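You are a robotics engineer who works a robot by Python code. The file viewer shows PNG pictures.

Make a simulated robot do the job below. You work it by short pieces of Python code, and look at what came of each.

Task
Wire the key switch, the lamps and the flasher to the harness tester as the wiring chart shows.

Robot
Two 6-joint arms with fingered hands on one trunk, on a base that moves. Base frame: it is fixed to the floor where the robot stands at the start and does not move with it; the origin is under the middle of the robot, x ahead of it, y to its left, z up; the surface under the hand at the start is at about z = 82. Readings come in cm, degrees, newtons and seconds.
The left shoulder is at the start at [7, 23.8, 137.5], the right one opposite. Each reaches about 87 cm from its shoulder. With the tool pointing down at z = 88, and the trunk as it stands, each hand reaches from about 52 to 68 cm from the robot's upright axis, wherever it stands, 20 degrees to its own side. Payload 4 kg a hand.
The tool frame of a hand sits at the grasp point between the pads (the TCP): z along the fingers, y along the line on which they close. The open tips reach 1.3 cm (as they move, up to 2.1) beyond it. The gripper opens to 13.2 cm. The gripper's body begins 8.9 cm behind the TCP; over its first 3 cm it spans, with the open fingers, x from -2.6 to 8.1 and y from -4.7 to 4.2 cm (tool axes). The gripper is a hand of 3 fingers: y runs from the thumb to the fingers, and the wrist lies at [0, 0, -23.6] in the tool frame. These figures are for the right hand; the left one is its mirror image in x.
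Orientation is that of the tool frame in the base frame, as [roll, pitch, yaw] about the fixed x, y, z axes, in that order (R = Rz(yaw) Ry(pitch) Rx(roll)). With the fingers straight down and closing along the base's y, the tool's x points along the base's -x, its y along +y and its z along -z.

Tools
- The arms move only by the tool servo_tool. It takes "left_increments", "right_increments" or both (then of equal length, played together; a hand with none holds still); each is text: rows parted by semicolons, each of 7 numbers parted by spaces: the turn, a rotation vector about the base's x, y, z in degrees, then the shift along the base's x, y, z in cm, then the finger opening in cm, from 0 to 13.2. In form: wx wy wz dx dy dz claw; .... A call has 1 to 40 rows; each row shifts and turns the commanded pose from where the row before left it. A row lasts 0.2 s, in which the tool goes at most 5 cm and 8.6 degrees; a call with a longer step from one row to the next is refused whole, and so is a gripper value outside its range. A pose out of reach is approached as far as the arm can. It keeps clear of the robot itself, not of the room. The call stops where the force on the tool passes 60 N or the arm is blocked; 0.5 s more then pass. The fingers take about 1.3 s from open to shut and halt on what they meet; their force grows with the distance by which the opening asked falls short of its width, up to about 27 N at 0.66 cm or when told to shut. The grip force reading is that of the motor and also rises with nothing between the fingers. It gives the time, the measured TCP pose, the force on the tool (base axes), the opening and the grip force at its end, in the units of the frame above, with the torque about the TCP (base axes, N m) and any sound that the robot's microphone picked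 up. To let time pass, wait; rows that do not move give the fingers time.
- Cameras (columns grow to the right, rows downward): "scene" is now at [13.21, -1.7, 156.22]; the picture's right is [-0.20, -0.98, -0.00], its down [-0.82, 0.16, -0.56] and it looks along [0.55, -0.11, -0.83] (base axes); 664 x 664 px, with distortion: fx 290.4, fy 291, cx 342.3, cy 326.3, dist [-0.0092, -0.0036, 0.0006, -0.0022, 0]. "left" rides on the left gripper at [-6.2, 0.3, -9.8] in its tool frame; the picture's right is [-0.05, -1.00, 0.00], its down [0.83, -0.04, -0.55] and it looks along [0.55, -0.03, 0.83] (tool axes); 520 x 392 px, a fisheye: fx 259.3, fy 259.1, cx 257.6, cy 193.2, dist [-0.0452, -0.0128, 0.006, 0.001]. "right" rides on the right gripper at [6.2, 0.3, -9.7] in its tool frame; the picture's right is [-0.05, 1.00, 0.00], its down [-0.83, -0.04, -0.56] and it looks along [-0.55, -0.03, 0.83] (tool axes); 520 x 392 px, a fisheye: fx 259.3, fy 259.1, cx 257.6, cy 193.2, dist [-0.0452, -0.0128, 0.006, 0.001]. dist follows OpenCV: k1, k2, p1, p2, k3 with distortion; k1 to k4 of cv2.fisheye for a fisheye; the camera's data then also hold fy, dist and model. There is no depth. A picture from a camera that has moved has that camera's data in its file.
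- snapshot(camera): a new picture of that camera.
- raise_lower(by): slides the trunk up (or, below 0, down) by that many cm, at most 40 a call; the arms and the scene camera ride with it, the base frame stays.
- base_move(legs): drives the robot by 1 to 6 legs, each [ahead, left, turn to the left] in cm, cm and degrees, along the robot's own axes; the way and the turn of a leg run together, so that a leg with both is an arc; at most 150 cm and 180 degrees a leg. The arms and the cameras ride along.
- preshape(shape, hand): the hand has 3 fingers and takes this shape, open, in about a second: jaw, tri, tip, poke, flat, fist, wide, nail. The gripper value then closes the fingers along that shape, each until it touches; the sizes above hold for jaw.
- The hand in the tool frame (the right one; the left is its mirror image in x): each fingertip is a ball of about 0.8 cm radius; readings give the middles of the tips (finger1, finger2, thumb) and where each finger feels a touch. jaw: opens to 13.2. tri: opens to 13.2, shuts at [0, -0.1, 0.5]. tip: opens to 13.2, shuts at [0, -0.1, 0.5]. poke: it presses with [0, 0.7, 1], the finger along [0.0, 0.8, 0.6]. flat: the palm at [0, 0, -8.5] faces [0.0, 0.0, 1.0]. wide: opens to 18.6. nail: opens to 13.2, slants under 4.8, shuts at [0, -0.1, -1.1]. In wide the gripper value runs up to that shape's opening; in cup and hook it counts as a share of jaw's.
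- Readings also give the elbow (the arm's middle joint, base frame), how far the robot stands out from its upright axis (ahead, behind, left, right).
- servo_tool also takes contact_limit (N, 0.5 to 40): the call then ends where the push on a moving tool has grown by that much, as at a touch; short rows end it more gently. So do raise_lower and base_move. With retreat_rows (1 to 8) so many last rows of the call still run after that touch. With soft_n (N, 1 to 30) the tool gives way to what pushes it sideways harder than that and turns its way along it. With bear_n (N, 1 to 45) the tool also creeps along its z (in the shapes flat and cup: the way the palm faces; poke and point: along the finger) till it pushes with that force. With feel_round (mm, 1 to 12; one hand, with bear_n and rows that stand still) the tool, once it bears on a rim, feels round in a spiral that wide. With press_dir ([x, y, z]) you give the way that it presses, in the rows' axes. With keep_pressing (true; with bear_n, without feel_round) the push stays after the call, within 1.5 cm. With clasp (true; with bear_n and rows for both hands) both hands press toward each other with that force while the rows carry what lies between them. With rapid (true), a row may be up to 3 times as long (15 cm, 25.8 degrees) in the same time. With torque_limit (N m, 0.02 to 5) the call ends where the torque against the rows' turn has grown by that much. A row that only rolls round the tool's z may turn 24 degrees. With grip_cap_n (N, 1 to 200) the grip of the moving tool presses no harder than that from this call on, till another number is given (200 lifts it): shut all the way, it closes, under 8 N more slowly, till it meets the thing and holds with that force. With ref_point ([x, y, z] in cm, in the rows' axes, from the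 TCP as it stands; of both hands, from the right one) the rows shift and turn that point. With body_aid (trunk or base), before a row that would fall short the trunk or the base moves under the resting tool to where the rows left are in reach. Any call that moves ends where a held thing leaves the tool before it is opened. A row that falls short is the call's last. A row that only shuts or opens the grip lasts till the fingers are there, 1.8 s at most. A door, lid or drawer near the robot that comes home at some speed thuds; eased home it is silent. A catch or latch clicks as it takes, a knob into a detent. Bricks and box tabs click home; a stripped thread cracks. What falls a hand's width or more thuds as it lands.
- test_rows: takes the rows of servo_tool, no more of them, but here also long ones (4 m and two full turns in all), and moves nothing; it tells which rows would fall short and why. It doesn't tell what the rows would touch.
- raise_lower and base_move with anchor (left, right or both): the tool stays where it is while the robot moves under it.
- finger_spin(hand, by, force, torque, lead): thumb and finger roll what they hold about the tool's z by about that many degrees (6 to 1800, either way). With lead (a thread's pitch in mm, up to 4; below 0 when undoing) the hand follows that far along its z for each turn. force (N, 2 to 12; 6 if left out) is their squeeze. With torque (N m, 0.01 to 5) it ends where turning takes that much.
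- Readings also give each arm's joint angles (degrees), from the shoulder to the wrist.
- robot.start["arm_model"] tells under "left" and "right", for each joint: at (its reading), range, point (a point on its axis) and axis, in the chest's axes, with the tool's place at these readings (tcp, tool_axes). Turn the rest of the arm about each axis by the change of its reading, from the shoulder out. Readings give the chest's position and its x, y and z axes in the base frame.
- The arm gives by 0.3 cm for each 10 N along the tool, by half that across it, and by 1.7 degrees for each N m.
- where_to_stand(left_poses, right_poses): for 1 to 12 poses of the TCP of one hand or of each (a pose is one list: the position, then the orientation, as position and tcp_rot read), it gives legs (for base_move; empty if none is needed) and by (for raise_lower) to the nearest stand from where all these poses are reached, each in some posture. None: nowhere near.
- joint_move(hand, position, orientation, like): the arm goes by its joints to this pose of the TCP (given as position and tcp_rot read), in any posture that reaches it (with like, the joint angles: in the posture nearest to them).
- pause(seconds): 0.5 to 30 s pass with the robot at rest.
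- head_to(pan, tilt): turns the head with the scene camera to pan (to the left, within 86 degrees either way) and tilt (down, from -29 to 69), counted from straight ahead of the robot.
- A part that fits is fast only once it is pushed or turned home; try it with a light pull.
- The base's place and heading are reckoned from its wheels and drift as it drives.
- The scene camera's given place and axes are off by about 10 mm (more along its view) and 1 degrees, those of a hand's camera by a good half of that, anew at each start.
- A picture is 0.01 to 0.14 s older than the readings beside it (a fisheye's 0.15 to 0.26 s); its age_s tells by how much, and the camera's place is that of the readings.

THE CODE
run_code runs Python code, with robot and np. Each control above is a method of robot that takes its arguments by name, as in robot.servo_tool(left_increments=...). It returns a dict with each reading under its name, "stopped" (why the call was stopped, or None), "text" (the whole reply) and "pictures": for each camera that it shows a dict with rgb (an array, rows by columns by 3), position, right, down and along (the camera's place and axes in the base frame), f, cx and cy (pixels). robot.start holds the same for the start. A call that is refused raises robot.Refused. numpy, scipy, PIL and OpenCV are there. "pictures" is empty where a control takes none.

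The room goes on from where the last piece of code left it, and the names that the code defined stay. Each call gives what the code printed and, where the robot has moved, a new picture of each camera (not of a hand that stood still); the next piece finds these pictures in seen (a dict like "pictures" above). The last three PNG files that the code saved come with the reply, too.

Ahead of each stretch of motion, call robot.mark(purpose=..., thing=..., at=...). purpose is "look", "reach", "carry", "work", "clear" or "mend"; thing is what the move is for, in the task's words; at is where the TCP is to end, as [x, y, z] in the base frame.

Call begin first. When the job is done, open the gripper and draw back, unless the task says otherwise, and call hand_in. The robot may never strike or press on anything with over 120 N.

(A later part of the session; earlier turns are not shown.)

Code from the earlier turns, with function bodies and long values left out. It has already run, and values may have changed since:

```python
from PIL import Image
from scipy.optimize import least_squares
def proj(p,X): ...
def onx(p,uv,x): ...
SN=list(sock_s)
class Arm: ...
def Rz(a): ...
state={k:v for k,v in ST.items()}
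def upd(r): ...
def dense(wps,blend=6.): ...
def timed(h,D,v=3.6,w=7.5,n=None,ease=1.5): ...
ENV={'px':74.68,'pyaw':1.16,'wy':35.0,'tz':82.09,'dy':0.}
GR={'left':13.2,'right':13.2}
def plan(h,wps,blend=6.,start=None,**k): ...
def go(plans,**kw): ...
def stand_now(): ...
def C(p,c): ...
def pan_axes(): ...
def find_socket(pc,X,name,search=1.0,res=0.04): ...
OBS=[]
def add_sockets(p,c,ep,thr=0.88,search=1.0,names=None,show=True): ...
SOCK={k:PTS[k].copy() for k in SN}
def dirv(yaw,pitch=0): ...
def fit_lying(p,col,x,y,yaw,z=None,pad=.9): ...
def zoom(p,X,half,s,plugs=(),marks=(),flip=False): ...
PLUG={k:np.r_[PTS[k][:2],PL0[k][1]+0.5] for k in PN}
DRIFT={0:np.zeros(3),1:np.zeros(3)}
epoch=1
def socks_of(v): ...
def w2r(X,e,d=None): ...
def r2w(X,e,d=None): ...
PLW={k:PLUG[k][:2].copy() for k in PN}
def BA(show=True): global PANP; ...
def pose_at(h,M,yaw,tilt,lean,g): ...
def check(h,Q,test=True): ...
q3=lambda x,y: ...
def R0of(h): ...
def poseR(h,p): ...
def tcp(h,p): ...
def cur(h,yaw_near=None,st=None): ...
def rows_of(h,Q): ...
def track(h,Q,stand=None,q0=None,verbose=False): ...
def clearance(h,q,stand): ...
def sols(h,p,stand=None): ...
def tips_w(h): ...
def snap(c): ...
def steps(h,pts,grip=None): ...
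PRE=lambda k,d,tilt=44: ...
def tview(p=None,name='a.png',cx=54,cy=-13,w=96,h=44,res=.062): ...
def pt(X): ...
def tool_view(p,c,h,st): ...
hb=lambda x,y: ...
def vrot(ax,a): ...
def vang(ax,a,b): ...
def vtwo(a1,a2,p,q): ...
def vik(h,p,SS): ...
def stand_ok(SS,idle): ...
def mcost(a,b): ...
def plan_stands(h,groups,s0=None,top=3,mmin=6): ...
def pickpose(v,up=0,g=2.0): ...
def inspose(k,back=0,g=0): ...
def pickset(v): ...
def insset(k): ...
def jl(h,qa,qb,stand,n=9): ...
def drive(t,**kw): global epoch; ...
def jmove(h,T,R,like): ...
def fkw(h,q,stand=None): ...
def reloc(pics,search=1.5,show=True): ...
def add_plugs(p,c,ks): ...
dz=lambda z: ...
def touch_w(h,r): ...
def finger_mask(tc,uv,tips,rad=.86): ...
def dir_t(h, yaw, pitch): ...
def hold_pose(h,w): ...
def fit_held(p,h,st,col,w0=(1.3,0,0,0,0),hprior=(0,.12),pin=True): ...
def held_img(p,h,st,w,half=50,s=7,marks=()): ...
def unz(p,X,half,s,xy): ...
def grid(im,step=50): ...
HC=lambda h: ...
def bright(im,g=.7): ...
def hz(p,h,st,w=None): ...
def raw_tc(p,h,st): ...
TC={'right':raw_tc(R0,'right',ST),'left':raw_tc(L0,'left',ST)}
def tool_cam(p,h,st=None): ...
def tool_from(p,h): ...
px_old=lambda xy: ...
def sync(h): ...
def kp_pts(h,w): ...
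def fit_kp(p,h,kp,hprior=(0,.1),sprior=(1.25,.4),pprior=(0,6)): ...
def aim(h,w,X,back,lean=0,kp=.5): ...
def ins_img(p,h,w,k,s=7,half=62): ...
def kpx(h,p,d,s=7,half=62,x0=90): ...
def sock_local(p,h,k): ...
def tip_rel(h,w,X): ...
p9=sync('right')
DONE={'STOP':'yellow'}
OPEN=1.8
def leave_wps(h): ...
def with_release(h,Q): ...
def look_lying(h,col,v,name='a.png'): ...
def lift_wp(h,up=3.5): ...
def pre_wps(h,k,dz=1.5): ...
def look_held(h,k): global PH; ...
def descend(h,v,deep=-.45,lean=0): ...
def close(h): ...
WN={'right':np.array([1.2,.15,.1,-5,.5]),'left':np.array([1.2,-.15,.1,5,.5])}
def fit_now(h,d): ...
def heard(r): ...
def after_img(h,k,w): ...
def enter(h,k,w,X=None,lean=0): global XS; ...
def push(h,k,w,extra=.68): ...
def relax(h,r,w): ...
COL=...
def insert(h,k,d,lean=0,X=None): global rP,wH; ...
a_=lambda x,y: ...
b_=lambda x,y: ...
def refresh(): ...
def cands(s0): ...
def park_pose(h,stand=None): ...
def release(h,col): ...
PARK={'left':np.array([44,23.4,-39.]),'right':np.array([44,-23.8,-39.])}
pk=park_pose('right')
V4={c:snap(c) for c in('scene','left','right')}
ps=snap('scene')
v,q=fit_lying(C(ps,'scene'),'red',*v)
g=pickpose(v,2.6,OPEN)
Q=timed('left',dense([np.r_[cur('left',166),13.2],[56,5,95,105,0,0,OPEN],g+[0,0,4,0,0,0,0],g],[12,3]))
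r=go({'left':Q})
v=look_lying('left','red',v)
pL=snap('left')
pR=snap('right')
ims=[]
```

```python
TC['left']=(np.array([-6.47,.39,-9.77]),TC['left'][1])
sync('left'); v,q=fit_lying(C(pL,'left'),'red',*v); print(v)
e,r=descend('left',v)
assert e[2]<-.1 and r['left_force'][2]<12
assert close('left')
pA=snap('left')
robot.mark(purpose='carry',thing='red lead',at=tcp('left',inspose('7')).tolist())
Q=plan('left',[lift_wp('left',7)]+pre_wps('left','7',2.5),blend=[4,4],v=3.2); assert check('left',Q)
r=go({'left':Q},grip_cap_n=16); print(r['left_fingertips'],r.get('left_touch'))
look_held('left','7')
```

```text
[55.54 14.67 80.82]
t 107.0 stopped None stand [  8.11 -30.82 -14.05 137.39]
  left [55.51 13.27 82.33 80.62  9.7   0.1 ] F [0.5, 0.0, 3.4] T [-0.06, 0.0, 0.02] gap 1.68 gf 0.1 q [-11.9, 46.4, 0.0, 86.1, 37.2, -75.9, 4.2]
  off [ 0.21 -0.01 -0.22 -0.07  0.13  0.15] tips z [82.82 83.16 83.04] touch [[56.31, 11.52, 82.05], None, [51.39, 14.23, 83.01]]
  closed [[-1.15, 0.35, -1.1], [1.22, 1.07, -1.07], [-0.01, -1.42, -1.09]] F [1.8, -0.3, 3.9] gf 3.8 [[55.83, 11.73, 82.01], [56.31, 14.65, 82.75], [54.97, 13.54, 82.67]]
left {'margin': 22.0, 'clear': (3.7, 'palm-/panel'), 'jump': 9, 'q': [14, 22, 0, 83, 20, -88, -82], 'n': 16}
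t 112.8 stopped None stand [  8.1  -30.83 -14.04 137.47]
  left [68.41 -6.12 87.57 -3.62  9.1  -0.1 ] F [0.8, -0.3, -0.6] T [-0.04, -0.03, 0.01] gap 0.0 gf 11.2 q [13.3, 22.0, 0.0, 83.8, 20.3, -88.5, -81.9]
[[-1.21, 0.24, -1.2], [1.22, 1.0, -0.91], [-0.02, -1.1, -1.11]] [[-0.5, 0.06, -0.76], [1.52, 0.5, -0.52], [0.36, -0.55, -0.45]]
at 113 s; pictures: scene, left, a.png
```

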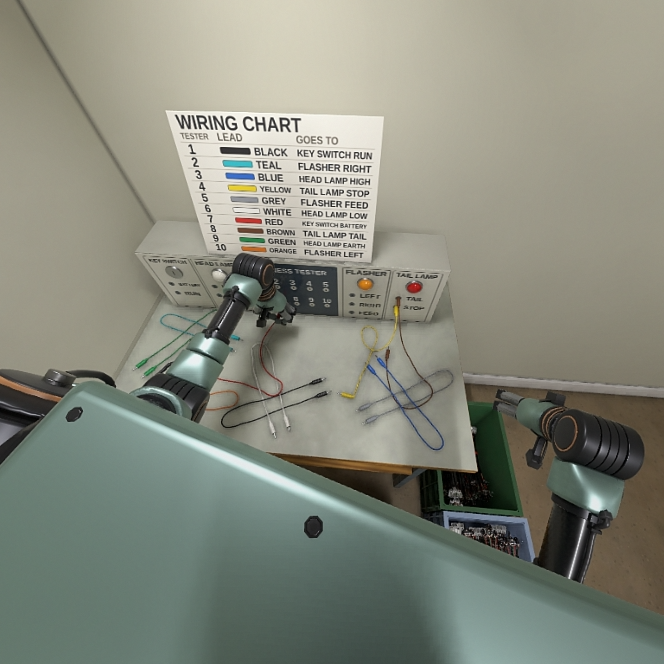

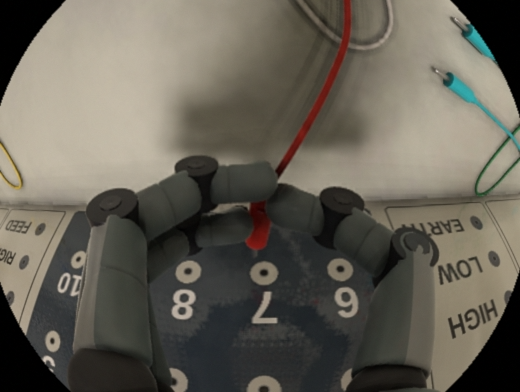

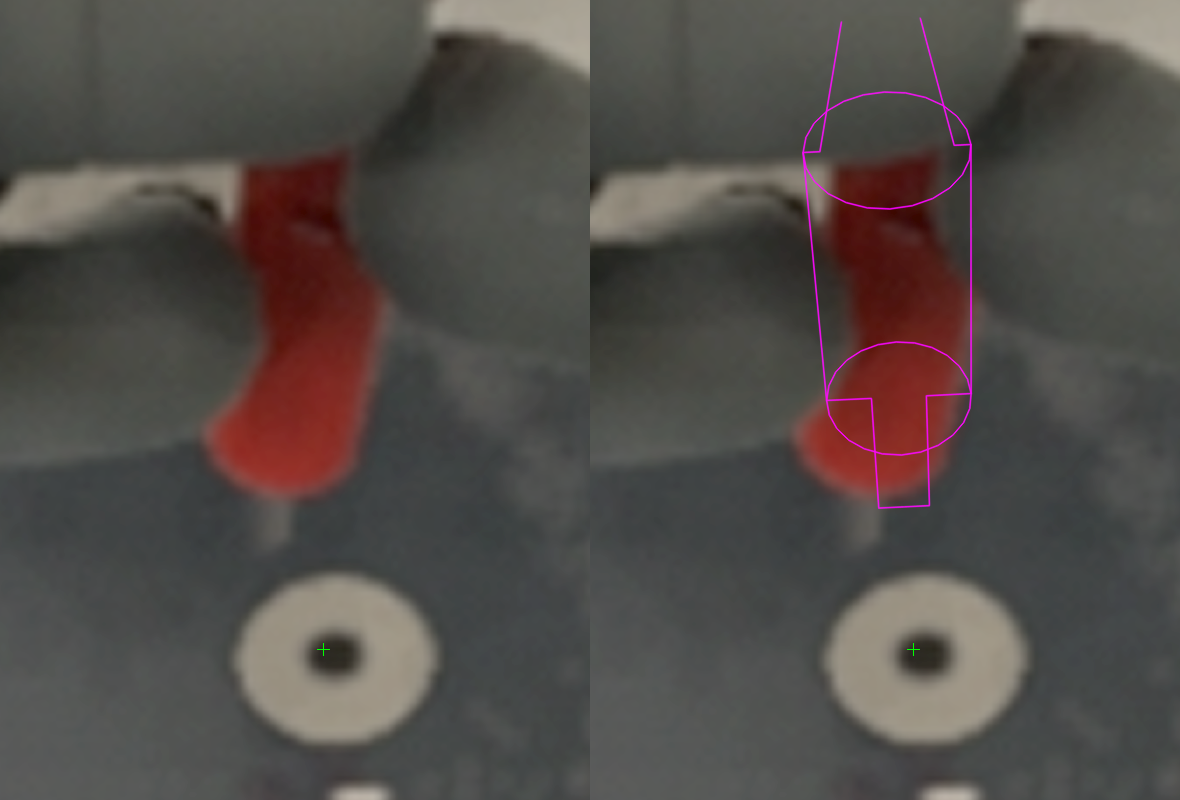

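```python
SP=-0.98
def fit_now(h,d):
    t=np.array(state[h+'_fingertips']); fr=t[1] if (t[1,0]<0)==(h=='right') else t[0]
    hp=.08-((t[2,2]+fr[2])/2+1.035)*.8
    w,f=fit_kp(PH,h,kpx(h,PH,d,x0=140),(hp,.05),sprior=(1.25,.6)); print('hold',w,'res',f); return w
w=fit_now('left',{'tip':(272,552),'front':(283,497),'neck':(308,228)})
Image.fromarray(np.hstack([ins_img(PH,'left',w,'7')[:800,140:730],ins_img(pA,'left',WN['left'],'7')[:800,140:730]])).save('b.png')
```

```text
hold [ 1.66 -0.05  0.06 -0.84  1.4 ] res [ 0.15 -0.03 -0.2   0.02  0.14 -0.04  0.07  0.69  0.23 -0.08]
at 113 s; pictures: b.png
```

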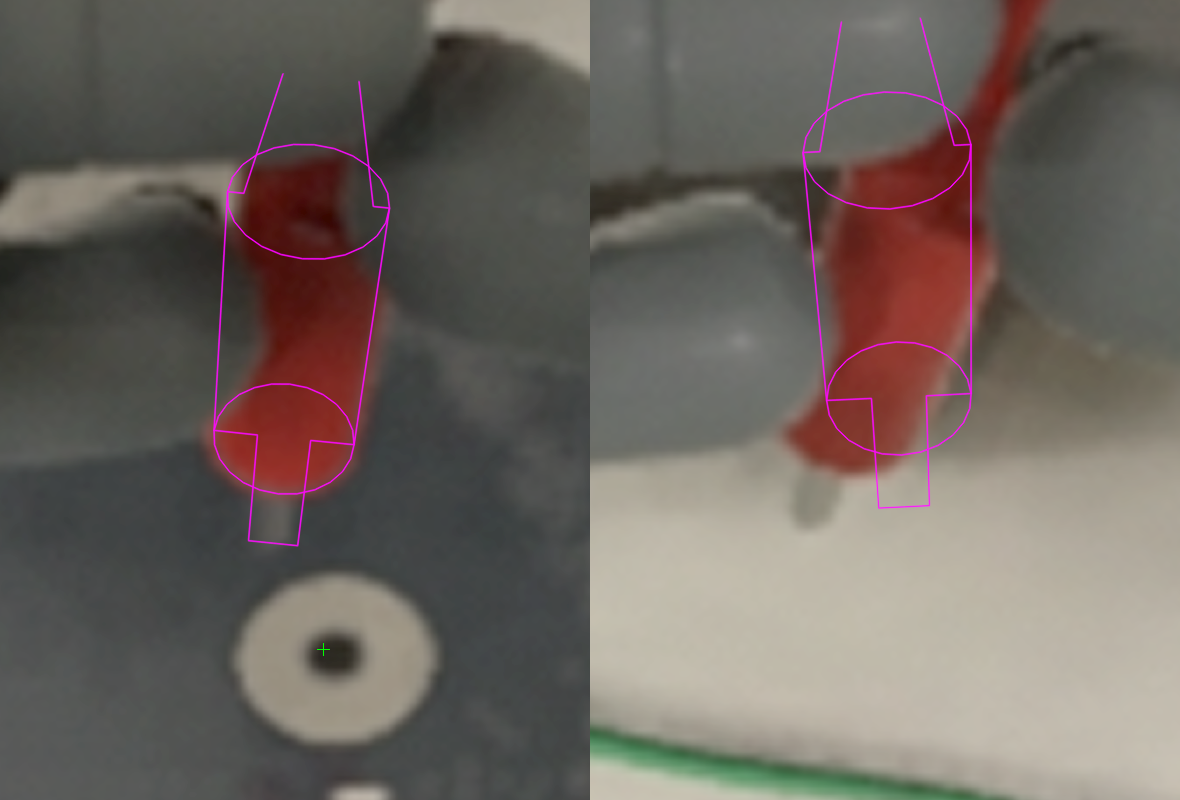

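```python
insert('left','7',{'tip':(272,552),'front':(283,497),'neck':(310,228)})
```

```text
hold [ 1.66 -0.04  0.06 -1.    1.41] res [ 0.09 -0.03 -0.12  0.01  0.08 -0.04  0.07  0.69  0.24 -0.1 ]
socket 7 [74.12 -5.92 87.95] vs [74.12 -6.02 87.87] 0.97
tip rel [-1.41 -0.45 -0.23]
t 114.8 stopped None stand [  8.09 -30.81 -14.03 137.47]
  left [70.41 -6.08 87.83  2.47  8.4  -0.2 ] F [-0.9, -0.1, -0.7] T [0.0, -0.04, 0.0] gap 0.0 gf 11.4 q [17.8, 20.8, 0.0, 78.4, 18.3, -88.8, -77.7]
entered [ 0.61 -0.07 -0.1 ] []
t 116.5 stopped None stand [  8.   -30.78 -14.04 137.37]
  left [71.3  -6.07 87.86  2.46  8.   -0.3 ] F [-7.9, -0.7, 0.0] T [-0.02, -0.08, 0.06] gap 0.0 gf 25.0 q [20.5, 20.2, 0.0, 74.8, 17.7, -88.2, -78.7]
pushed [ 1.59 -0.17  0.05] ['heard: snap'] [[-1.17, 0.08, -1.19], [1.2, 0.93, -1.06], [0.0, -1.07, -1.0]]
t 117.5 stopped None stand [  8.18 -30.91 -14.05 137.37]
  left [71.42 -6.18 87.79  2.49  8.3  -0.1 ] F [0.4, -0.1, -0.6] T [0.05, 0.03, -0.01] gap 0.0 gf 17.5 q [19.9, 20.4, 0.0, 75.9, 17.8, -88.3, -78.4]
relaxed [ 1.66 -0.17  0.04] []
SEATED
at 117 s; pictures: scene, left, a.png
```

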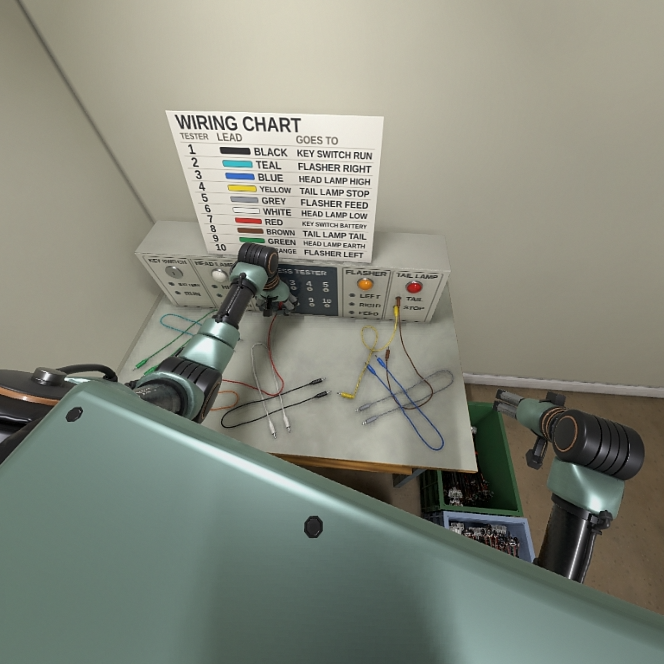

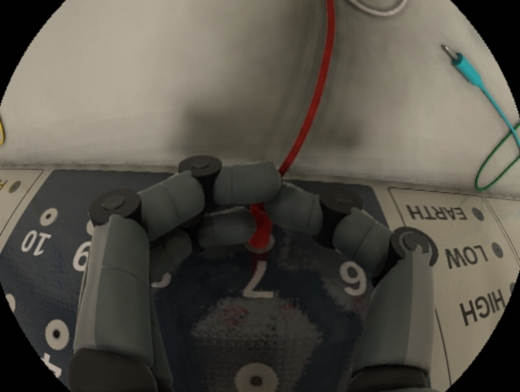

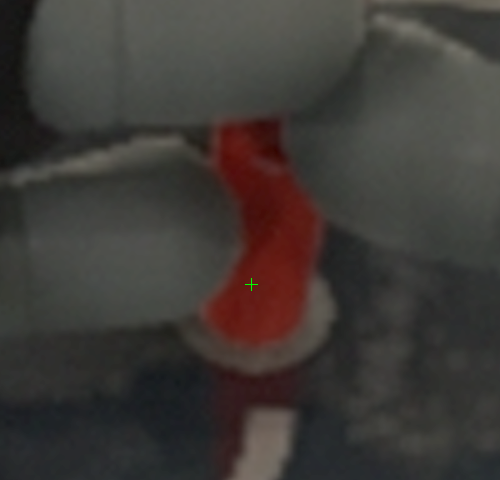

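```python
def known(k): return np.r_[w2r(np.r_[PLW[k],0],epoch)[:2],PLUG[k][2]-DRIFT[epoch][2]]
def reach(h,col,v,pre=(),blend=None,yaw0=None):
    g=pickpose(v,2.6,OPEN); robot.mark(purpose='reach',thing=col+' lead',at=tcp(h,pickpose(v)).tolist())
    wps=list(pre)+[g+[0,0,4.5,0,0,0,0],g]; s=np.r_[cur(h,yaw0),GR[h]]
    Q=timed(h,dense([s]+wps,blend or ([1.5]+[5]*(len(pre)-1) if len(pre) else [])+[3]),v=3.6); assert check(h,Q)
    r=go({h:Q}); return look_lying(h,col,v)
release('left','red')
v=known('greenB'); v[2]=147.6
v=reach('left','green',v,leave_wps('left'))
```

```text
released [[-1.23, 1.87, -1.1], [1.23, 1.82, -1.1], [0.08, -2.0, -1.12]] []
left {'margin': 17.8, 'clear': (0.9, 'fin/panel'), 'jump': 10, 'q': [-16, 62, 0, 68, 63, -73, 53], 'n': 24}
t 123.8 stopped None stand [  8.03 -30.77 -14.04 137.37]
  left [ 50.57  26.32  84.96 147.53   9.8    0.2 ] F [-0.1, 0.4, 0.0] T [0.03, 0.0, -0.04] gap 1.93 gf 0.1 q [-17.3, 62.8, 0.0, 69.0, 64.2, -72.0, 53.3]
plug [ 49.86  26.99 148.05] q 0.98 moved [-0.2   0.01  0.45]
at 124 s; pictures: scene, left, a.png
```

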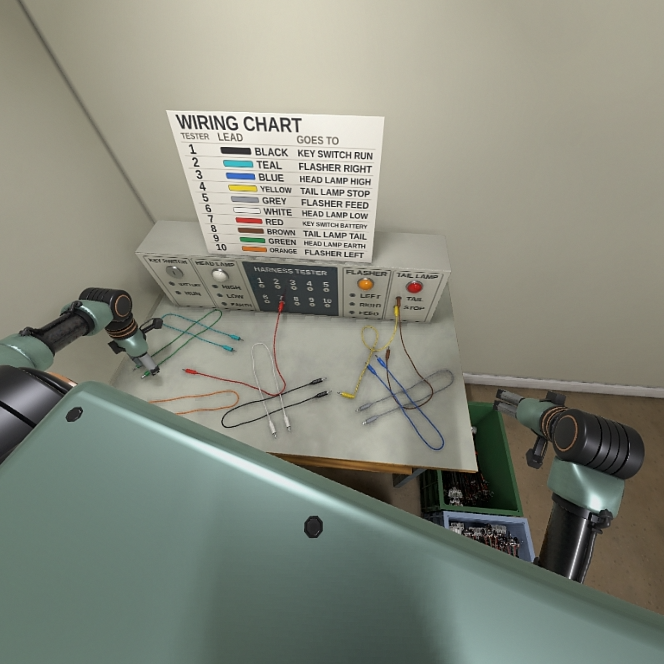

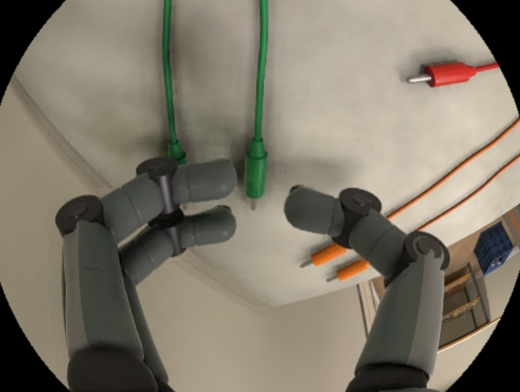

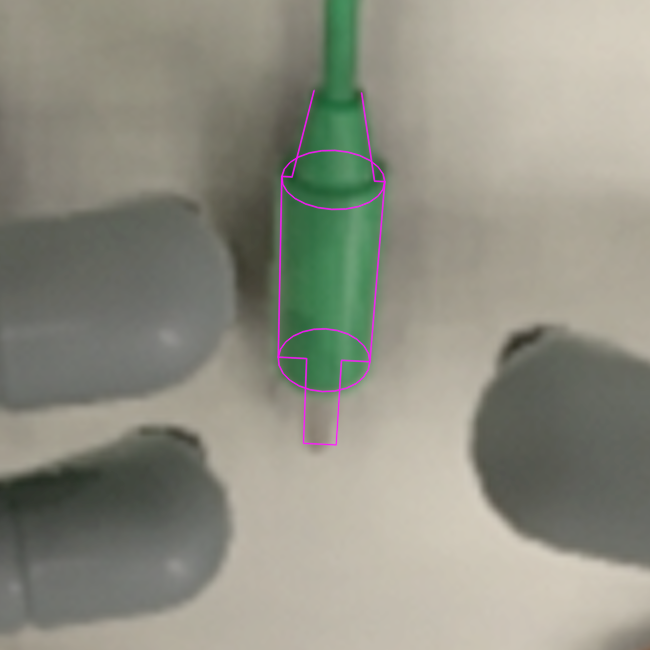

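```python
def pick(h,v):
    global pA
    e,r=descend(h,v); assert e[2]<-.1 and r[h+'_force'][2]<12,'landing'
    assert close(h),'closing'; pA=snap(h)
def carry(h,k,via=(),up=7,dz=2.5,yaw0=None,blend=None):
    robot.mark(purpose='carry',thing=COL[k]+' lead',at=tcp(h,inspose(k)).tolist())
    s=np.r_[cur(h,yaw0),0]; l=s+[0,0,up,0,0,0,0]; wps=[l]+list(via)+pre_wps(h,k,dz)
    Q=timed(h,dense([s]+wps,blend or [4]+[8]*len(via)+[4]),v=3.2); assert check(h,Q)
    r=go({h:Q},grip_cap_n=16); print(r[h+'_fingertips'],r.get(h+'_touch'),heard(r)); look_held(h,k)
WN={'right':np.array([1.1,.15,.1,-5,.5]),'left':np.array([1.15,-.12,.1,4,.5])}
pick('left',v); carry('left','EARTH',dz=3.5)
```

```text
t 125.4 stopped None stand [  7.83 -30.86 -14.04 137.4 ]
  left [ 51.    26.42  82.42 148.07   9.4   -0.79] F [-1.8, -1.3, 9.0] T [0.31, -0.16, 0.01] gap 1.76 gf 0.1 q [-11.6, 57.0, 0.0, 62.9, 57.6, -71.6, 49.9]
  off [ 0.07  0.17  0.03  0.02 -0.03 -0.83] tips z [82.92 83.45 83.23] touch [[53.79, 29.28, 82.78], [52.33, 30.21, 83.12], None]
Traceback (most recent call last):
  File "code68", line 12, in <module>
    pick('left',v); carry('left','EARTH',dz=3.5)
    ~~~~^^^^^^^^^^
  File "code68", line 4, in pick
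    e,r=descend(h,v); assert e[2]<-.1 and r[h+'_force'][2]<12,'landing'
                             ^^^^^^^^^^^^^^^^^^^^^^^^^^^^^^^^
AssertionError: landing
at 125 s; pictures: scene, left
```

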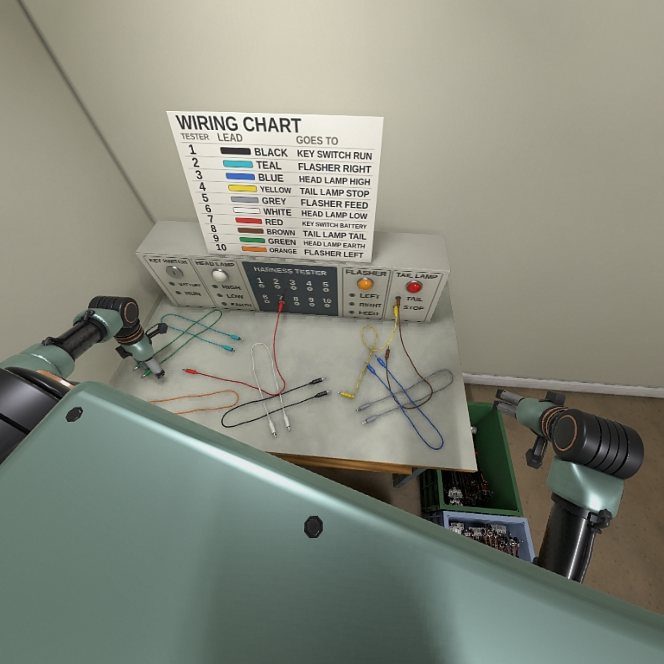

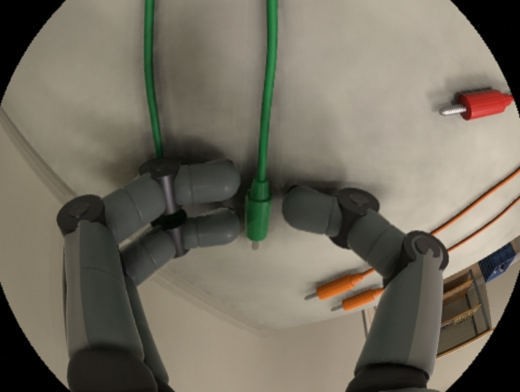

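```python
OPEN=1.5
def descend(h,v,deep=-.45,nb=0,op=1.35):
    # nb: +1 a neighbour on the plug's left, -1 on its right
    G=pickpose(v,0,op); G[5]=3.5*nb; G[:3]-=nb*.17*dirv(v[2]+90); c=np.r_[cur(h,v[2]),op]; dz=lambda z:G+[0,0,z,0,0,0,0]; h0=c[2]-G[2]
    zs=[z for z in(1.9,1.2,.5) if z<h0-.3] or [.7,.7,.35]
    Q=steps(h,[dz(z) for z in zs+[0,deep*.6,deep,deep]])
    if h0>2 or h0<.5: Q[1,[0,1,3,5]]=(Q[0,[0,1,3,5]]*.4+Q[1,[0,1,3,5]]*.6)
    r=go({h:Q}); p=sync(h); e=cur(h,v[2])-G[:6]; print('  off',e,'tips z',tips_w(h)[:,2],'touch',touch_w(h,r)); return e,r
def pick(h,v,nb=0,**k):
    global pA
    e,r=descend(h,v,nb=nb,**k); z=tips_w(h)[:,2]-ENV['tz']; assert z.max()<1.3 and r[h+'_force'][2]<12,'landing'
    assert close(h),'closing'; pA=snap(h)
robot.mark(purpose='mend',thing='green lead',at=tcp('left',pickpose(v)).tolist())
v2,q=fit_lying(C(sync('left'),'left'),'green',*v); print(v2,q)
pick('left',v,nb=-1)
Image.fromarray(hz(pA,'left',None,WN['left'])).save('a.png')
```

```text
[ 49.93  27.29 147.92] 0.9500875207233059
t 127.0 stopped None stand [  7.85 -30.82 -14.03 137.4 ]
  left [ 50.77  26.39  82.26 147.78   9.41  -3.16] F [-2.5, 1.0, 11.7] T [-0.15, -0.1, -0.02] gap 1.46 gf 0.0 q [-14.2, 57.2, 0.0, 66.3, 55.9, -69.6, 53.6]
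  off [-0.07 -0.07 -0.34 -0.24 -0.1   0.42] tips z [82.74 83.07 82.89] touch [[52.58, 26.22, 82.13], None, [50.32, 24.71, 82.17]]
  closed [[-1.21, 0.98, -1.27], [1.14, 1.08, -1.08], [0.03, -1.17, -1.27]] F [-1.0, 1.9, 9.4] gf 8.0 [[52.61, 26.15, 82.01], [50.26, 27.27, 82.72], [50.73, 25.43, 82.3]]
at 128 s; pictures: scene, left, a.png
```

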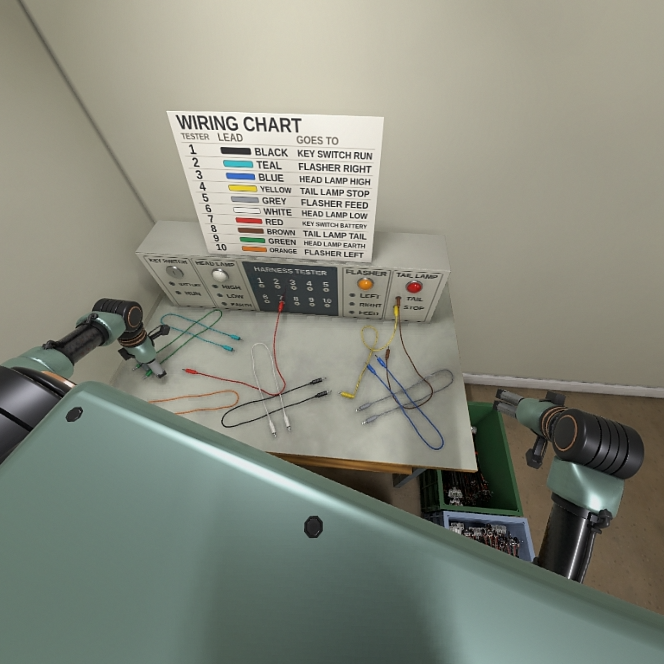

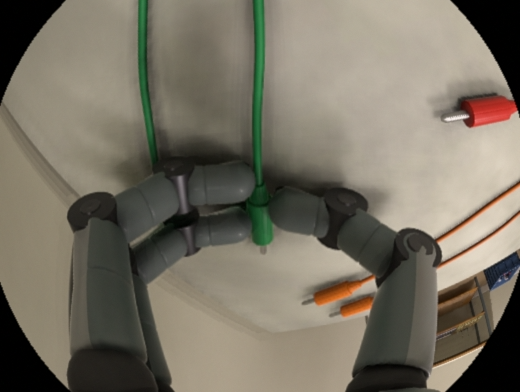

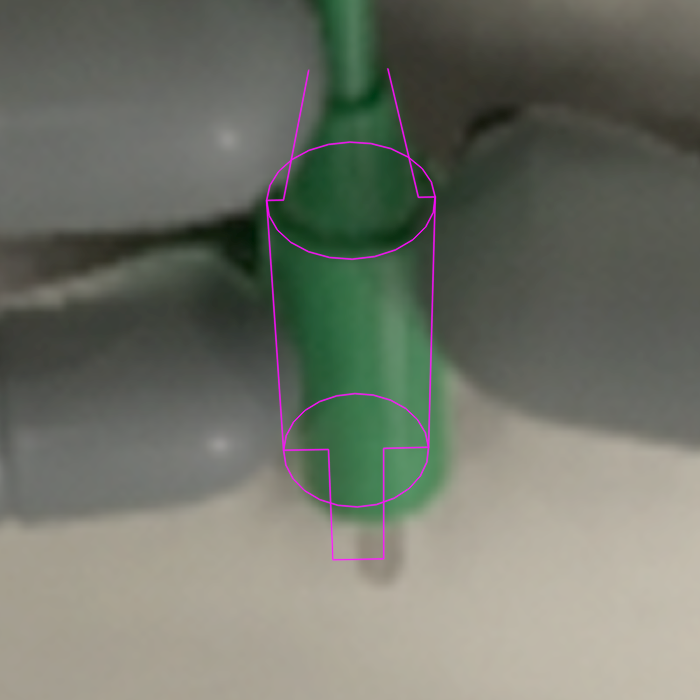

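```python
carry('left','EARTH',dz=3.5,up=8)
```

```text
left {'margin': 29.0, 'clear': (3.7, 'palm-/panel'), 'jump': 12, 'q': [12, 42, 0, 64, 42, -73, -96], 'n': 25}
t 133.4 stopped None stand [  8.   -30.81 -14.03 137.34]
  left [68.19 12.65 84.55 -2.1   9.4   0.  ] F [-0.5, 0.6, -0.6] T [-0.02, 0.0, -0.03] gap 0.26 gf 11.0 q [11.6, 41.5, 0.0, 63.5, 42.0, -72.2, -95.8]
[[-1.17, 0.93, -1.1], [1.25, 0.87, -1.0], [-0.08, -1.18, -1.24]] [[-0.91, 0.35, -1.09], [1.01, 0.4, -0.65], [0.21, -0.51, -0.87]] []
at 133 s; pictures: scene, left, a.png
```

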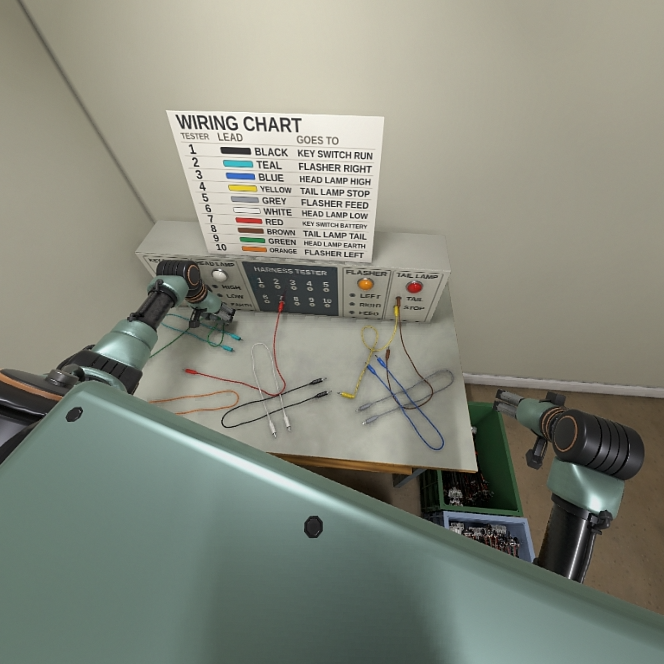

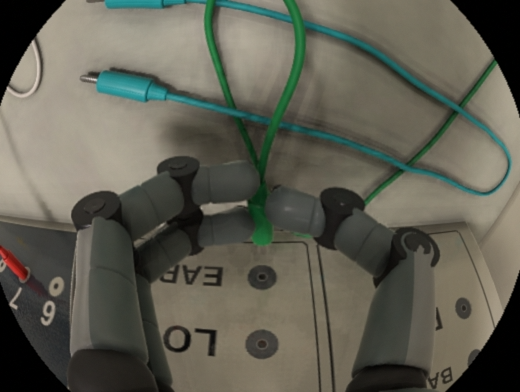

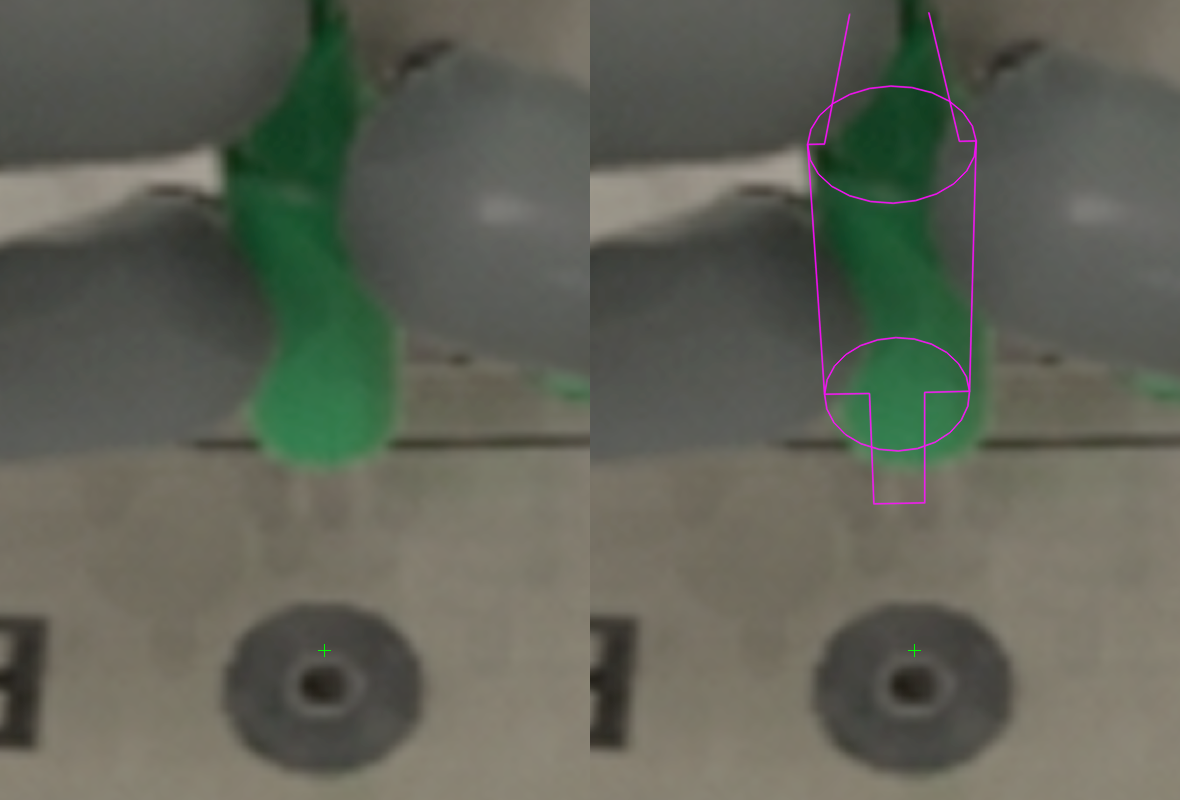

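```python
def sock_local(p,h,k):
    pc=C(p,h); ob=[]
    for n in SN:
        vv=SOCK[n]-pc['position']
        if n in DONE or abs(vv[0])/np.linalg.norm(vv)<.42: continue
        f=find_socket(pc,SOCK[n],n,.8)
        if f and f[1]>.93: ob.append((n,f[0]))
    def rs(d): return np.concatenate([(proj(pc,SOCK[n]+d)-uv)/(.3 if n==k else .7) for n,uv in ob]+[d/[.25,.3,.2]])
    s=least_squares(rs,np.zeros(3),loss='soft_l1'); X=SOCK[k]+s.x
    print('panel shift',s.x,[n for n,_ in ob],'rms %.1f'%np.sqrt(np.mean(s.fun**2)))
    for n,uv in ob:
        if n==k: X=onx(pc,uv,X[0])
    for n,uv in ob: OBS.append((p,h,epoch,n,uv,.5))
    return X
X=sock_local(PH,'left','EARTH'); print(X,SOCK['EARTH'])
w=fit_now('left',{'tip':(330,527),'front':(325,467),'neck':(306,190)})
z=ins_img(PH,'left',None,'EARTH')[:800,140:730].astype(float); z2=np.clip((z-z[480:560,250:400].mean())*5+128,0,255).astype(np.uint8)
Image.fromarray(np.hstack([z2,ins_img(PH,'left',w,'EARTH')[:800,140:730]])[100:620]).save('b.png')
```

```text
panel shift [0.27 0.   0.16] ['6', 'RUN', 'LOW', 'EARTH'] rms 0.7
[73.88 12.72 85.48] [73.6  12.72 85.29]
hold [ 1.25 -0.08  0.14  5.82  0.64] res [ 0.15 -0.35 -0.24  0.52  0.21 -0.21 -0.06  0.    0.11  0.58]
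at 133 s; pictures: b.png
```

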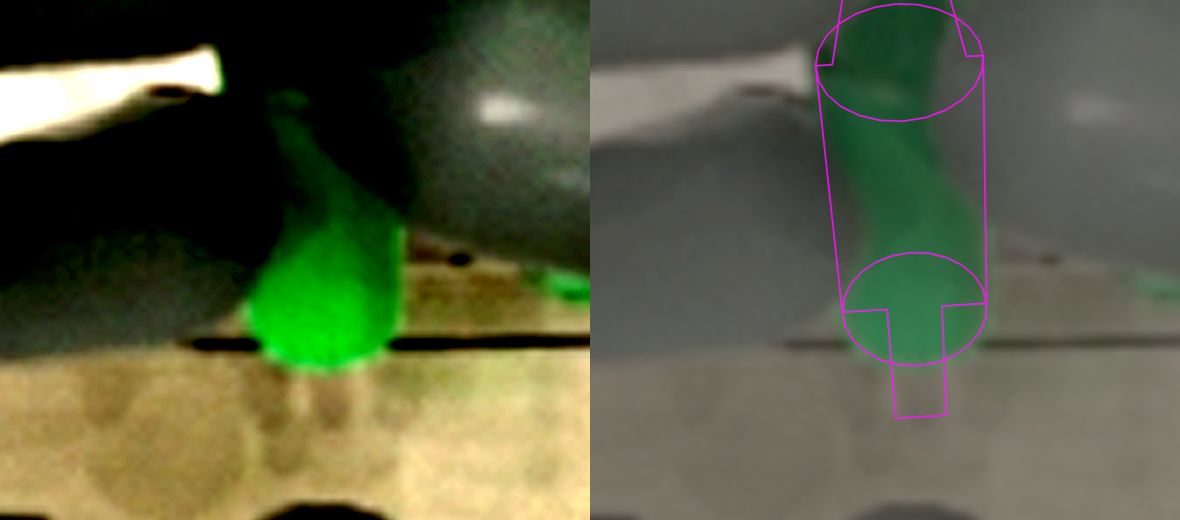

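```python
insert('left','EARTH',{'tip':(332,527),'front':(325,467),'neck':(306,190)},X=X)
```

```text
hold [ 1.25 -0.08  0.14  6.09  0.64] res [ 0.   -0.35 -0.03  0.51  0.06 -0.21 -0.06  0.    0.11  0.61]
tip rel [-1.56  0.07 -0.62]
t 135.3 stopped None stand [  8.03 -30.81 -14.03 137.34]
  left [70.25 12.86 85.09 -4.62  9.   -0.1 ] F [-2.5, -0.2, -1.0] T [0.02, 0.03, -0.02] gap 0.26 gf 11.0 q [17.5, 40.1, 0.0, 57.6, 40.1, -73.3, -101.3]
entered [ 0.35  0.05 -0.04] []
t 137.1 stopped None stand [  7.74 -30.84 -14.03 137.46]
  left [71.33 13.02 85.22 -4.4   8.5   0.  ] F [-14.0, -2.2, -1.1] T [0.0, -0.04, 0.01] gap 0.14 gf 24.8 q [22.5, 38.5, 0.0, 51.4, 37.8, -72.8, -104.0]
pushed [ 1.56  0.11 -0.14] ['heard: snap'] [[-1.23, 0.86, -1.19], [1.25, 0.87, -1.0], [0.0, -0.99, -1.2]]
t 138.0 stopped None stand [  8.29 -30.73 -14.06 137.36]
  left [71.3  12.98 85.23 -4.42  9.   -0.1 ] F [-2.9, 1.0, -0.9] T [0.01, 0.04, 0.04] gap 0.13 gf 24.9 q [20.9, 39.0, 0.0, 53.6, 38.5, -72.9, -103.0]
relaxed [ 1.48  0.1  -0.15] []
SEATED
at 138 s; pictures: scene, left, a.png
```

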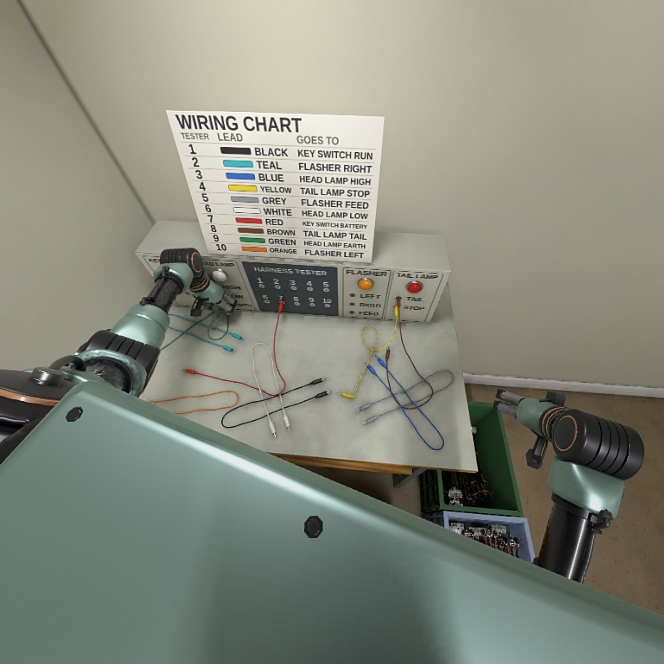

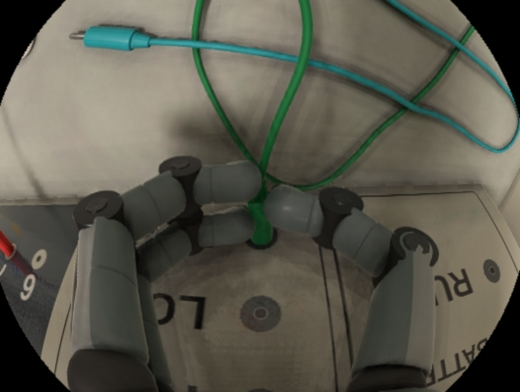

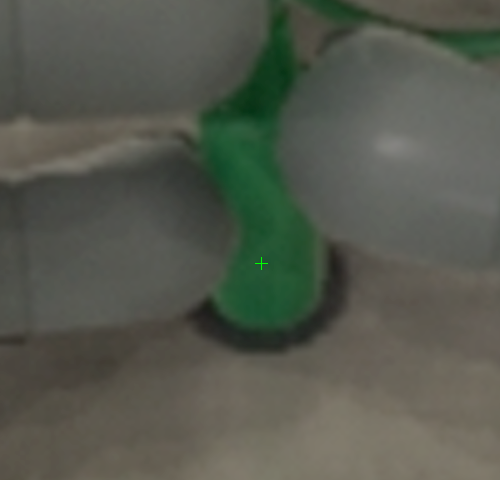

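```python
tcr=tool_cam(p9,'right')
for n,px,x in[('f distal',(326,149),2.1),('f mid',(408,181),2.15),('th distal',(170,184),.95),('th mid',(99,222),1.0)]: print(n,onx(tcr,px,x))
def hand_spheres(h,op=0.):
    S=[]
    for x,sg in((1.2,1),(-1.2,1),(0,-1)):
        ch=[(np.array([x,sg*(1.0+op),-1.1]),.8),(np.array([x,sg*(3.25+op*.9),-1.8]),.95),(np.array([x,sg*(5.1+op*.5),-4.5]),1.05),(np.array([x,sg*2.6,-9.1]),1.05)]
        for (a,ra),(b,rb) in zip(ch[:-1],ch[1:]):
            for t in np.linspace(0,1,6): S.append(np.r_[a+(b-a)*t,ra+(rb-ra)*t])
    for y in(-1.9,-1,0,1,1.9): S.append([0,y,-10.8,2.8])
    for z in(-13,-15,-17,-19): S.append([0,0,z,3.0])
    S.append([0,0,-23.6,4.2]); return np.array(S)
LAMPS={'HIGH':1.95,'LEFT':1.95,'TAIL':1.95,'BAT':.8}
def ins_clear(h,k,lean,occ,w=None,op=0.,back=-1.35):
    p=aim(h,WN[h] if w is None else w,SOCK[k],back,lean); S=hand_spheres(h,op); X=tcp(h,p)+S[:,:3]@poseR(h,p).T; r=S[:,3]; n_,ex_,_=pan_axes(); out=[]
    out.append((float((((SOCK[k]-X)@n_)-r).min()),'panel'))
    for kk,H in LAMPS.items():
        c=SOCK[kk]+ex_*3.4; c[2]=98.65; D=X-c
        if H>1: d=np.minimum(np.linalg.norm(D,axis=1)-H,np.hypot(np.maximum(np.hypot(D@ex_,D[:,2])-2.3,0),np.maximum(-D@n_-.4,0)))
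        else: d=np.hypot(np.maximum(np.hypot(D@ex_,D[:,2])-2.3,0),np.maximum(-D@n_-H,0))
        out.append((float((d-r).min()),'lamp'))
    for kk in occ:
        if kk==k: continue
        D=X-SOCK[kk]; s=np.clip(-D@n_,0,3.2); d=np.linalg.norm(D+s[:,None]*n_,axis=1)-np.where(s>2.45,.38,.5)
        out.append((float((d-r).min()),kk))
    out.append((float((X[:,2]-r).min()-82),'table')); out.append((float(ENV['wy']+1.3-(X[:,1]+r).max()),'wall'))
    return min(out[1:]),out[0][0]
ORDER=['LOW','HIGH','8','FEED','RIGHT','6','2','9','10','LEFT','RUN','BAT','1','3','4','5']
def lean_table(order,hs=('left',)):
  occ=list(DONE)
  for k in order:
    for h in hs: print('%5s %s'%(k,h[0]),' '.join('%d:%.1f%s'%(l,*(lambda c:(c[0][0],c[0][1][:4] if c[0][0]<.5 else ''))(min(ins_clear(h,k,l,occ),ins_clear(h,k,l,occ,op=.7)))) for l in(15,0,-15,-25,-35,-45)),'panel %.1f'%ins_clear(h,k,0,occ)[1])
    occ.append(k)
lean_table(ORDER); print('check',ins_clear('right','STOP',0,[],np.array([1.24,.16,.08,-3.4,3.])*[1,1,1,1,-.6]),ins_clear('right','TAIL',0,[],np.array([1.22,.15,.15,-5.6,-1.3])))
```

```text
f distal [ 2.1   2.96 -1.66]
f mid [ 2.15  4.98 -4.08]
th distal [ 0.95 -2.92 -1.44]
th mid [ 1.   -5.17 -3.74]
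  LOW l 15:-0.5lamp 0:-0.2lamp -15:0.4lamp -25:0.2lamp -35:-0.1lamp -45:-0.1lamp panel 0.5
 HIGH l 15:0.2lamp 0:-0.5lamp -15:-0.9lamp -25:-1.0lamp -35:-0.8lamp -45:-0.3lamp panel 0.5
    8 l 15:0.9 0:-0.17 -15:-1.07 -25:-1.37 -35:-1.17 -45:-0.47 panel 0.5
 FEED l 15:-0.1lamp 0:0.8 -15:1.9 -25:1.9 -35:1.2 -45:0.6 panel 0.5
RIGHT l 15:-0.5lamp 0:-0.2lamp -15:0.4lamp -25:0.6 -35:0.6 -45:0.9 panel 0.5
    6 l 15:-0.87 0:0.17 -15:1.2 -25:1.5 -35:-0.1lamp -45:-0.9lamp panel 0.5
    2 l 15:5.7 0:6.2 -15:5.8 -25:5.1 -35:4.2 -45:2.8 panel 0.5
    9 l 15:0.9 0:-0.18 -15:-1.08 -25:-1.38 -35:-1.52 -45:-2.02 panel 0.5
   10 l 15:-0.0RIGH 0:-0.19 -15:-1.09 -25:-1.39 -35:-1.19 -45:-0.49 panel 0.5
 LEFT l 15:0.2lamp 0:-0.5lamp -15:-0.9lamp -25:-1.0lamp -35:-0.8lamp -45:-0.3lamp panel 0.5
  RUN l 15:0.5 0:0.5 -15:0.5lamp -25:-1.5wall -35:-4.9wall -45:-8.0wall panel 0.5
  BAT l 15:0.6 0:0.1lamp -15:-0.1lamp -25:-1.5wall -35:-4.9wall -45:-8.0wall panel 0.5
    1 l 15:-0.82 0:0.12 -15:1.2 -25:1.9 -35:1.1 -45:-0.2lamp panel 0.5
    3 l 15:0.9 0:-0.12 -15:-1.02 -25:-1.32 -35:-1.12 -45:-0.42 panel 0.5
    4 l 15:0.9 0:-0.13 -15:-1.03 -25:-1.33 -35:-1.13 -45:-0.43 panel 0.5
    5 l 15:0.9 0:-0.14 -15:-1.04 -25:-1.34 -35:-1.14 -45:-0.44 panel 0.5
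check ((-0.30022556827050906, 'lamp'), 0.6287956122940443) ((0.1876783926055623, 'lamp'), 0.6423523447755941)
at 138 s; pictures: none, as the robot has not moved
```

```python
def hand_spheres(h,op=0.):
    S=[]
    for x,sg in((1.2,1),(-1.2,1),(0,-1)):
        ch=[(np.array([x,sg*(1.0+op),-1.1]),.8),(np.array([x,sg*(3.05+op*.9),-1.6]),.9),(np.array([x,sg*(5.1+op*.5),-3.9]),1.0),(np.array([x,sg*2.6,-9.1]),1.0)]
        for (a,ra),(b,rb) in zip(ch[:-1],ch[1:]):
            for t in np.linspace(0,1,7): S.append(np.r_[a+(b-a)*t,ra+(rb-ra)*t])
    for y in(-1.8,-.9,0,.9,1.8): S.append([0,y,-11,2.7])
    for z in(-13,-15,-17,-19): S.append([0,0,z,2.95])
    S.append([0,0,-23.6,4.2]); return np.array(S)
for k in('LOW','HIGH','BAT'):
    print(k,' '.join('%d:%.1f'%(l,min(ins_clear('left',k,l,['EARTH'])[0],ins_clear('left',k,l,['EARTH'],op=.5)[0])[0]) for l in range(40,-61,-10)))
print('check',ins_clear('right','STOP',0,[],np.array([1.24,.16,.08,-3.4,-1.8])))
ps=tview(cx=54,cy=-3,w=76,h=42,res=.06); pcs=C(ps,'scene')
for k in('whiteA','whiteB'):
    v,q=fit_lying(pcs,'white',*PLUG[k]); print(k,v,q)
    v,q=fit_lying(C(V4['left'],'left'),'white',*PLUG[k]); print(k,v,q); PLUG[k]=v
```

```text
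LOW 40:0.0 30:-0.3 20:-0.4 10:-0.3 0:-0.0 -10:0.4 -20:0.7 -30:0.1 -40:0.0 -50:-0.1 -60:0.0
HIGH 40:1.2 30:1.2 20:0.4 10:-0.1 0:-0.5 -10:-0.8 -20:-1.0 -30:-1.0 -40:-0.6 -50:-0.1 -60:-0.2
BAT 40:1.3 30:1.1 20:0.7 10:0.5 0:0.2 -10:0.0 -20:-0.1 -30:-3.3 -40:-6.5 -50:-9.3 -60:-11.6
check ((-0.09154363061289583, 'lamp'), 0.6287956122940443)
whiteA [  40.86  -14.08 -150.85] 0.8390446741639905
whiteA [  40.72  -14.2  -150.87] 0.752156961287364
whiteB [  38.8   -10.95 -146.95] 0.7915414436371425
whiteB [  38.58  -10.74 -150.31] 0.6754553686966062
at 138 s; pictures: a.png
```

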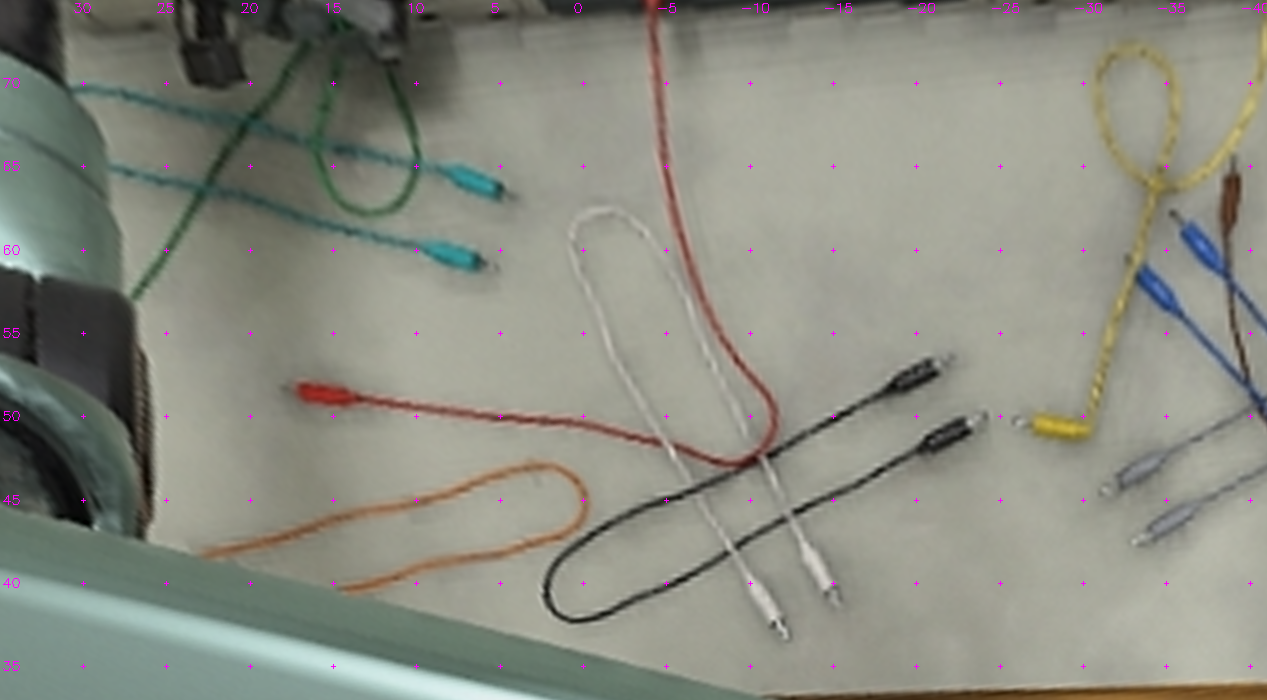

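```python
for k in('greyA','greyB'):
    v,q=fit_lying(pcs,'grey',*PLUG[k]); print(k,v,q)
    if q>.6: PLUG[k]=v
PLUG['tealA']=known('tealA'); PLUG['tealB']=known('tealB'); PLUG['tealA'][2]=-104; PLUG['tealB'][2]=-103.5
def insset(k,lean=0): 
    a=inspose(k); a[5]=lean; b=inspose(k,6)+[0,0,2,0,0,lean*.7,0]; return [a,b]
o=plan_stands('left',[pickset(PLUG['greyA']),insset('FEED',-5)],top=3)
o=plan_stands('right',[pickset(PLUG['greyA']),insset('FEED'),pickset(PLUG['tealA']),insset('RIGHT',-10)],top=3)
o=plan_stands('left',[pickset(PLUG['greyA']),insset('FEED',-5),pickset(PLUG['tealA']),insset('RIGHT',-18)],top=3)
```

```text
greyA [ 46.75 -33.35 120.86] 0.9674734286368127
greyB [ 43.63 -35.15 121.83] 0.9498074939406598
left cost 2.7 | [6.0, -29.7, -30.0, 148.5] m13 q[3, -11, 0, 71, -16, -82, 66] | [6.0, -29.7, -30.0, 148.5] m15 q[25, 12, 0, 45, 12, -60, -67]
left cost 2.8 | [4.0, -31.7, -25.0, 143.0] m8 q[4, -14, 0, 79, -19, -91, 59] | [4.0, -31.7, -25.0, 143.0] m19 q[29, 10, 0, 49, 10, -69, -70]
left cost 2.8 | [4.0, -29.7, -30.0, 143.0] m10 q[3, -11, 0, 81, -16, -93, 63] | [4.0, -29.7, -30.0, 143.0] m23 q[25, 14, 0, 55, 13, -70, -66]
none 2 [np.float64(25.586020058706154), np.float64(40.60256243523471), np.float64(1.3634245120460626), np.float64(33.164970174055185)]
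left cost 3.4 | [4.0, -31.7, -25.0, 143.0] m8 q[4, -14, 0, 79, -19, -91, 59] | [4.0, -31.7, -25.0, 143.0] m19 q[29, 10, 0, 49, 10, -69, -70] | [4.0, -31.7, -25.0, 143.0] m7 q[17, 43, 0, 32, 55, -69, 148] | [4.0, -31.7, -25.0, 143.0] m27 q[24, 16, 0, 62, 29, -72, -72]
left cost 3.5 | [8.0, -29.7, -30.0, 148.5] m10 q[-1, -13, 0, 74, -18, -82, 65] | [8.0, -29.7, -30.0, 148.5] m21 q[20, 11, 0, 53, 12, -63, -65] | [8.0, -29.7, -30.0, 148.5] m7 q[3, 42, 0, 35, 65, -60, 148] | [8.0, -29.7, -30.0, 148.5] m30 q[13, 18, 0, 66, 31, -64, -68]
left cost 3.6 | [-10.0, -31.7, -15.0, 137.4] m10 q[38, -14, 0, 40, -16, -87, 57] | [6.0, -33.7, -10.0, 137.4] m18 q[37, -5, 0, 49, -1, -75, -75] | [6.0, -33.7, -10.0, 137.4] m13 q[28, 33, 0, 43, 38, -82, 151] | [6.0, -33.7, -10.0, 137.4] m22 q[33, 1, 0, 61, 16, -81, -78]
at 138 s; pictures: none, as the robot has not moved
```

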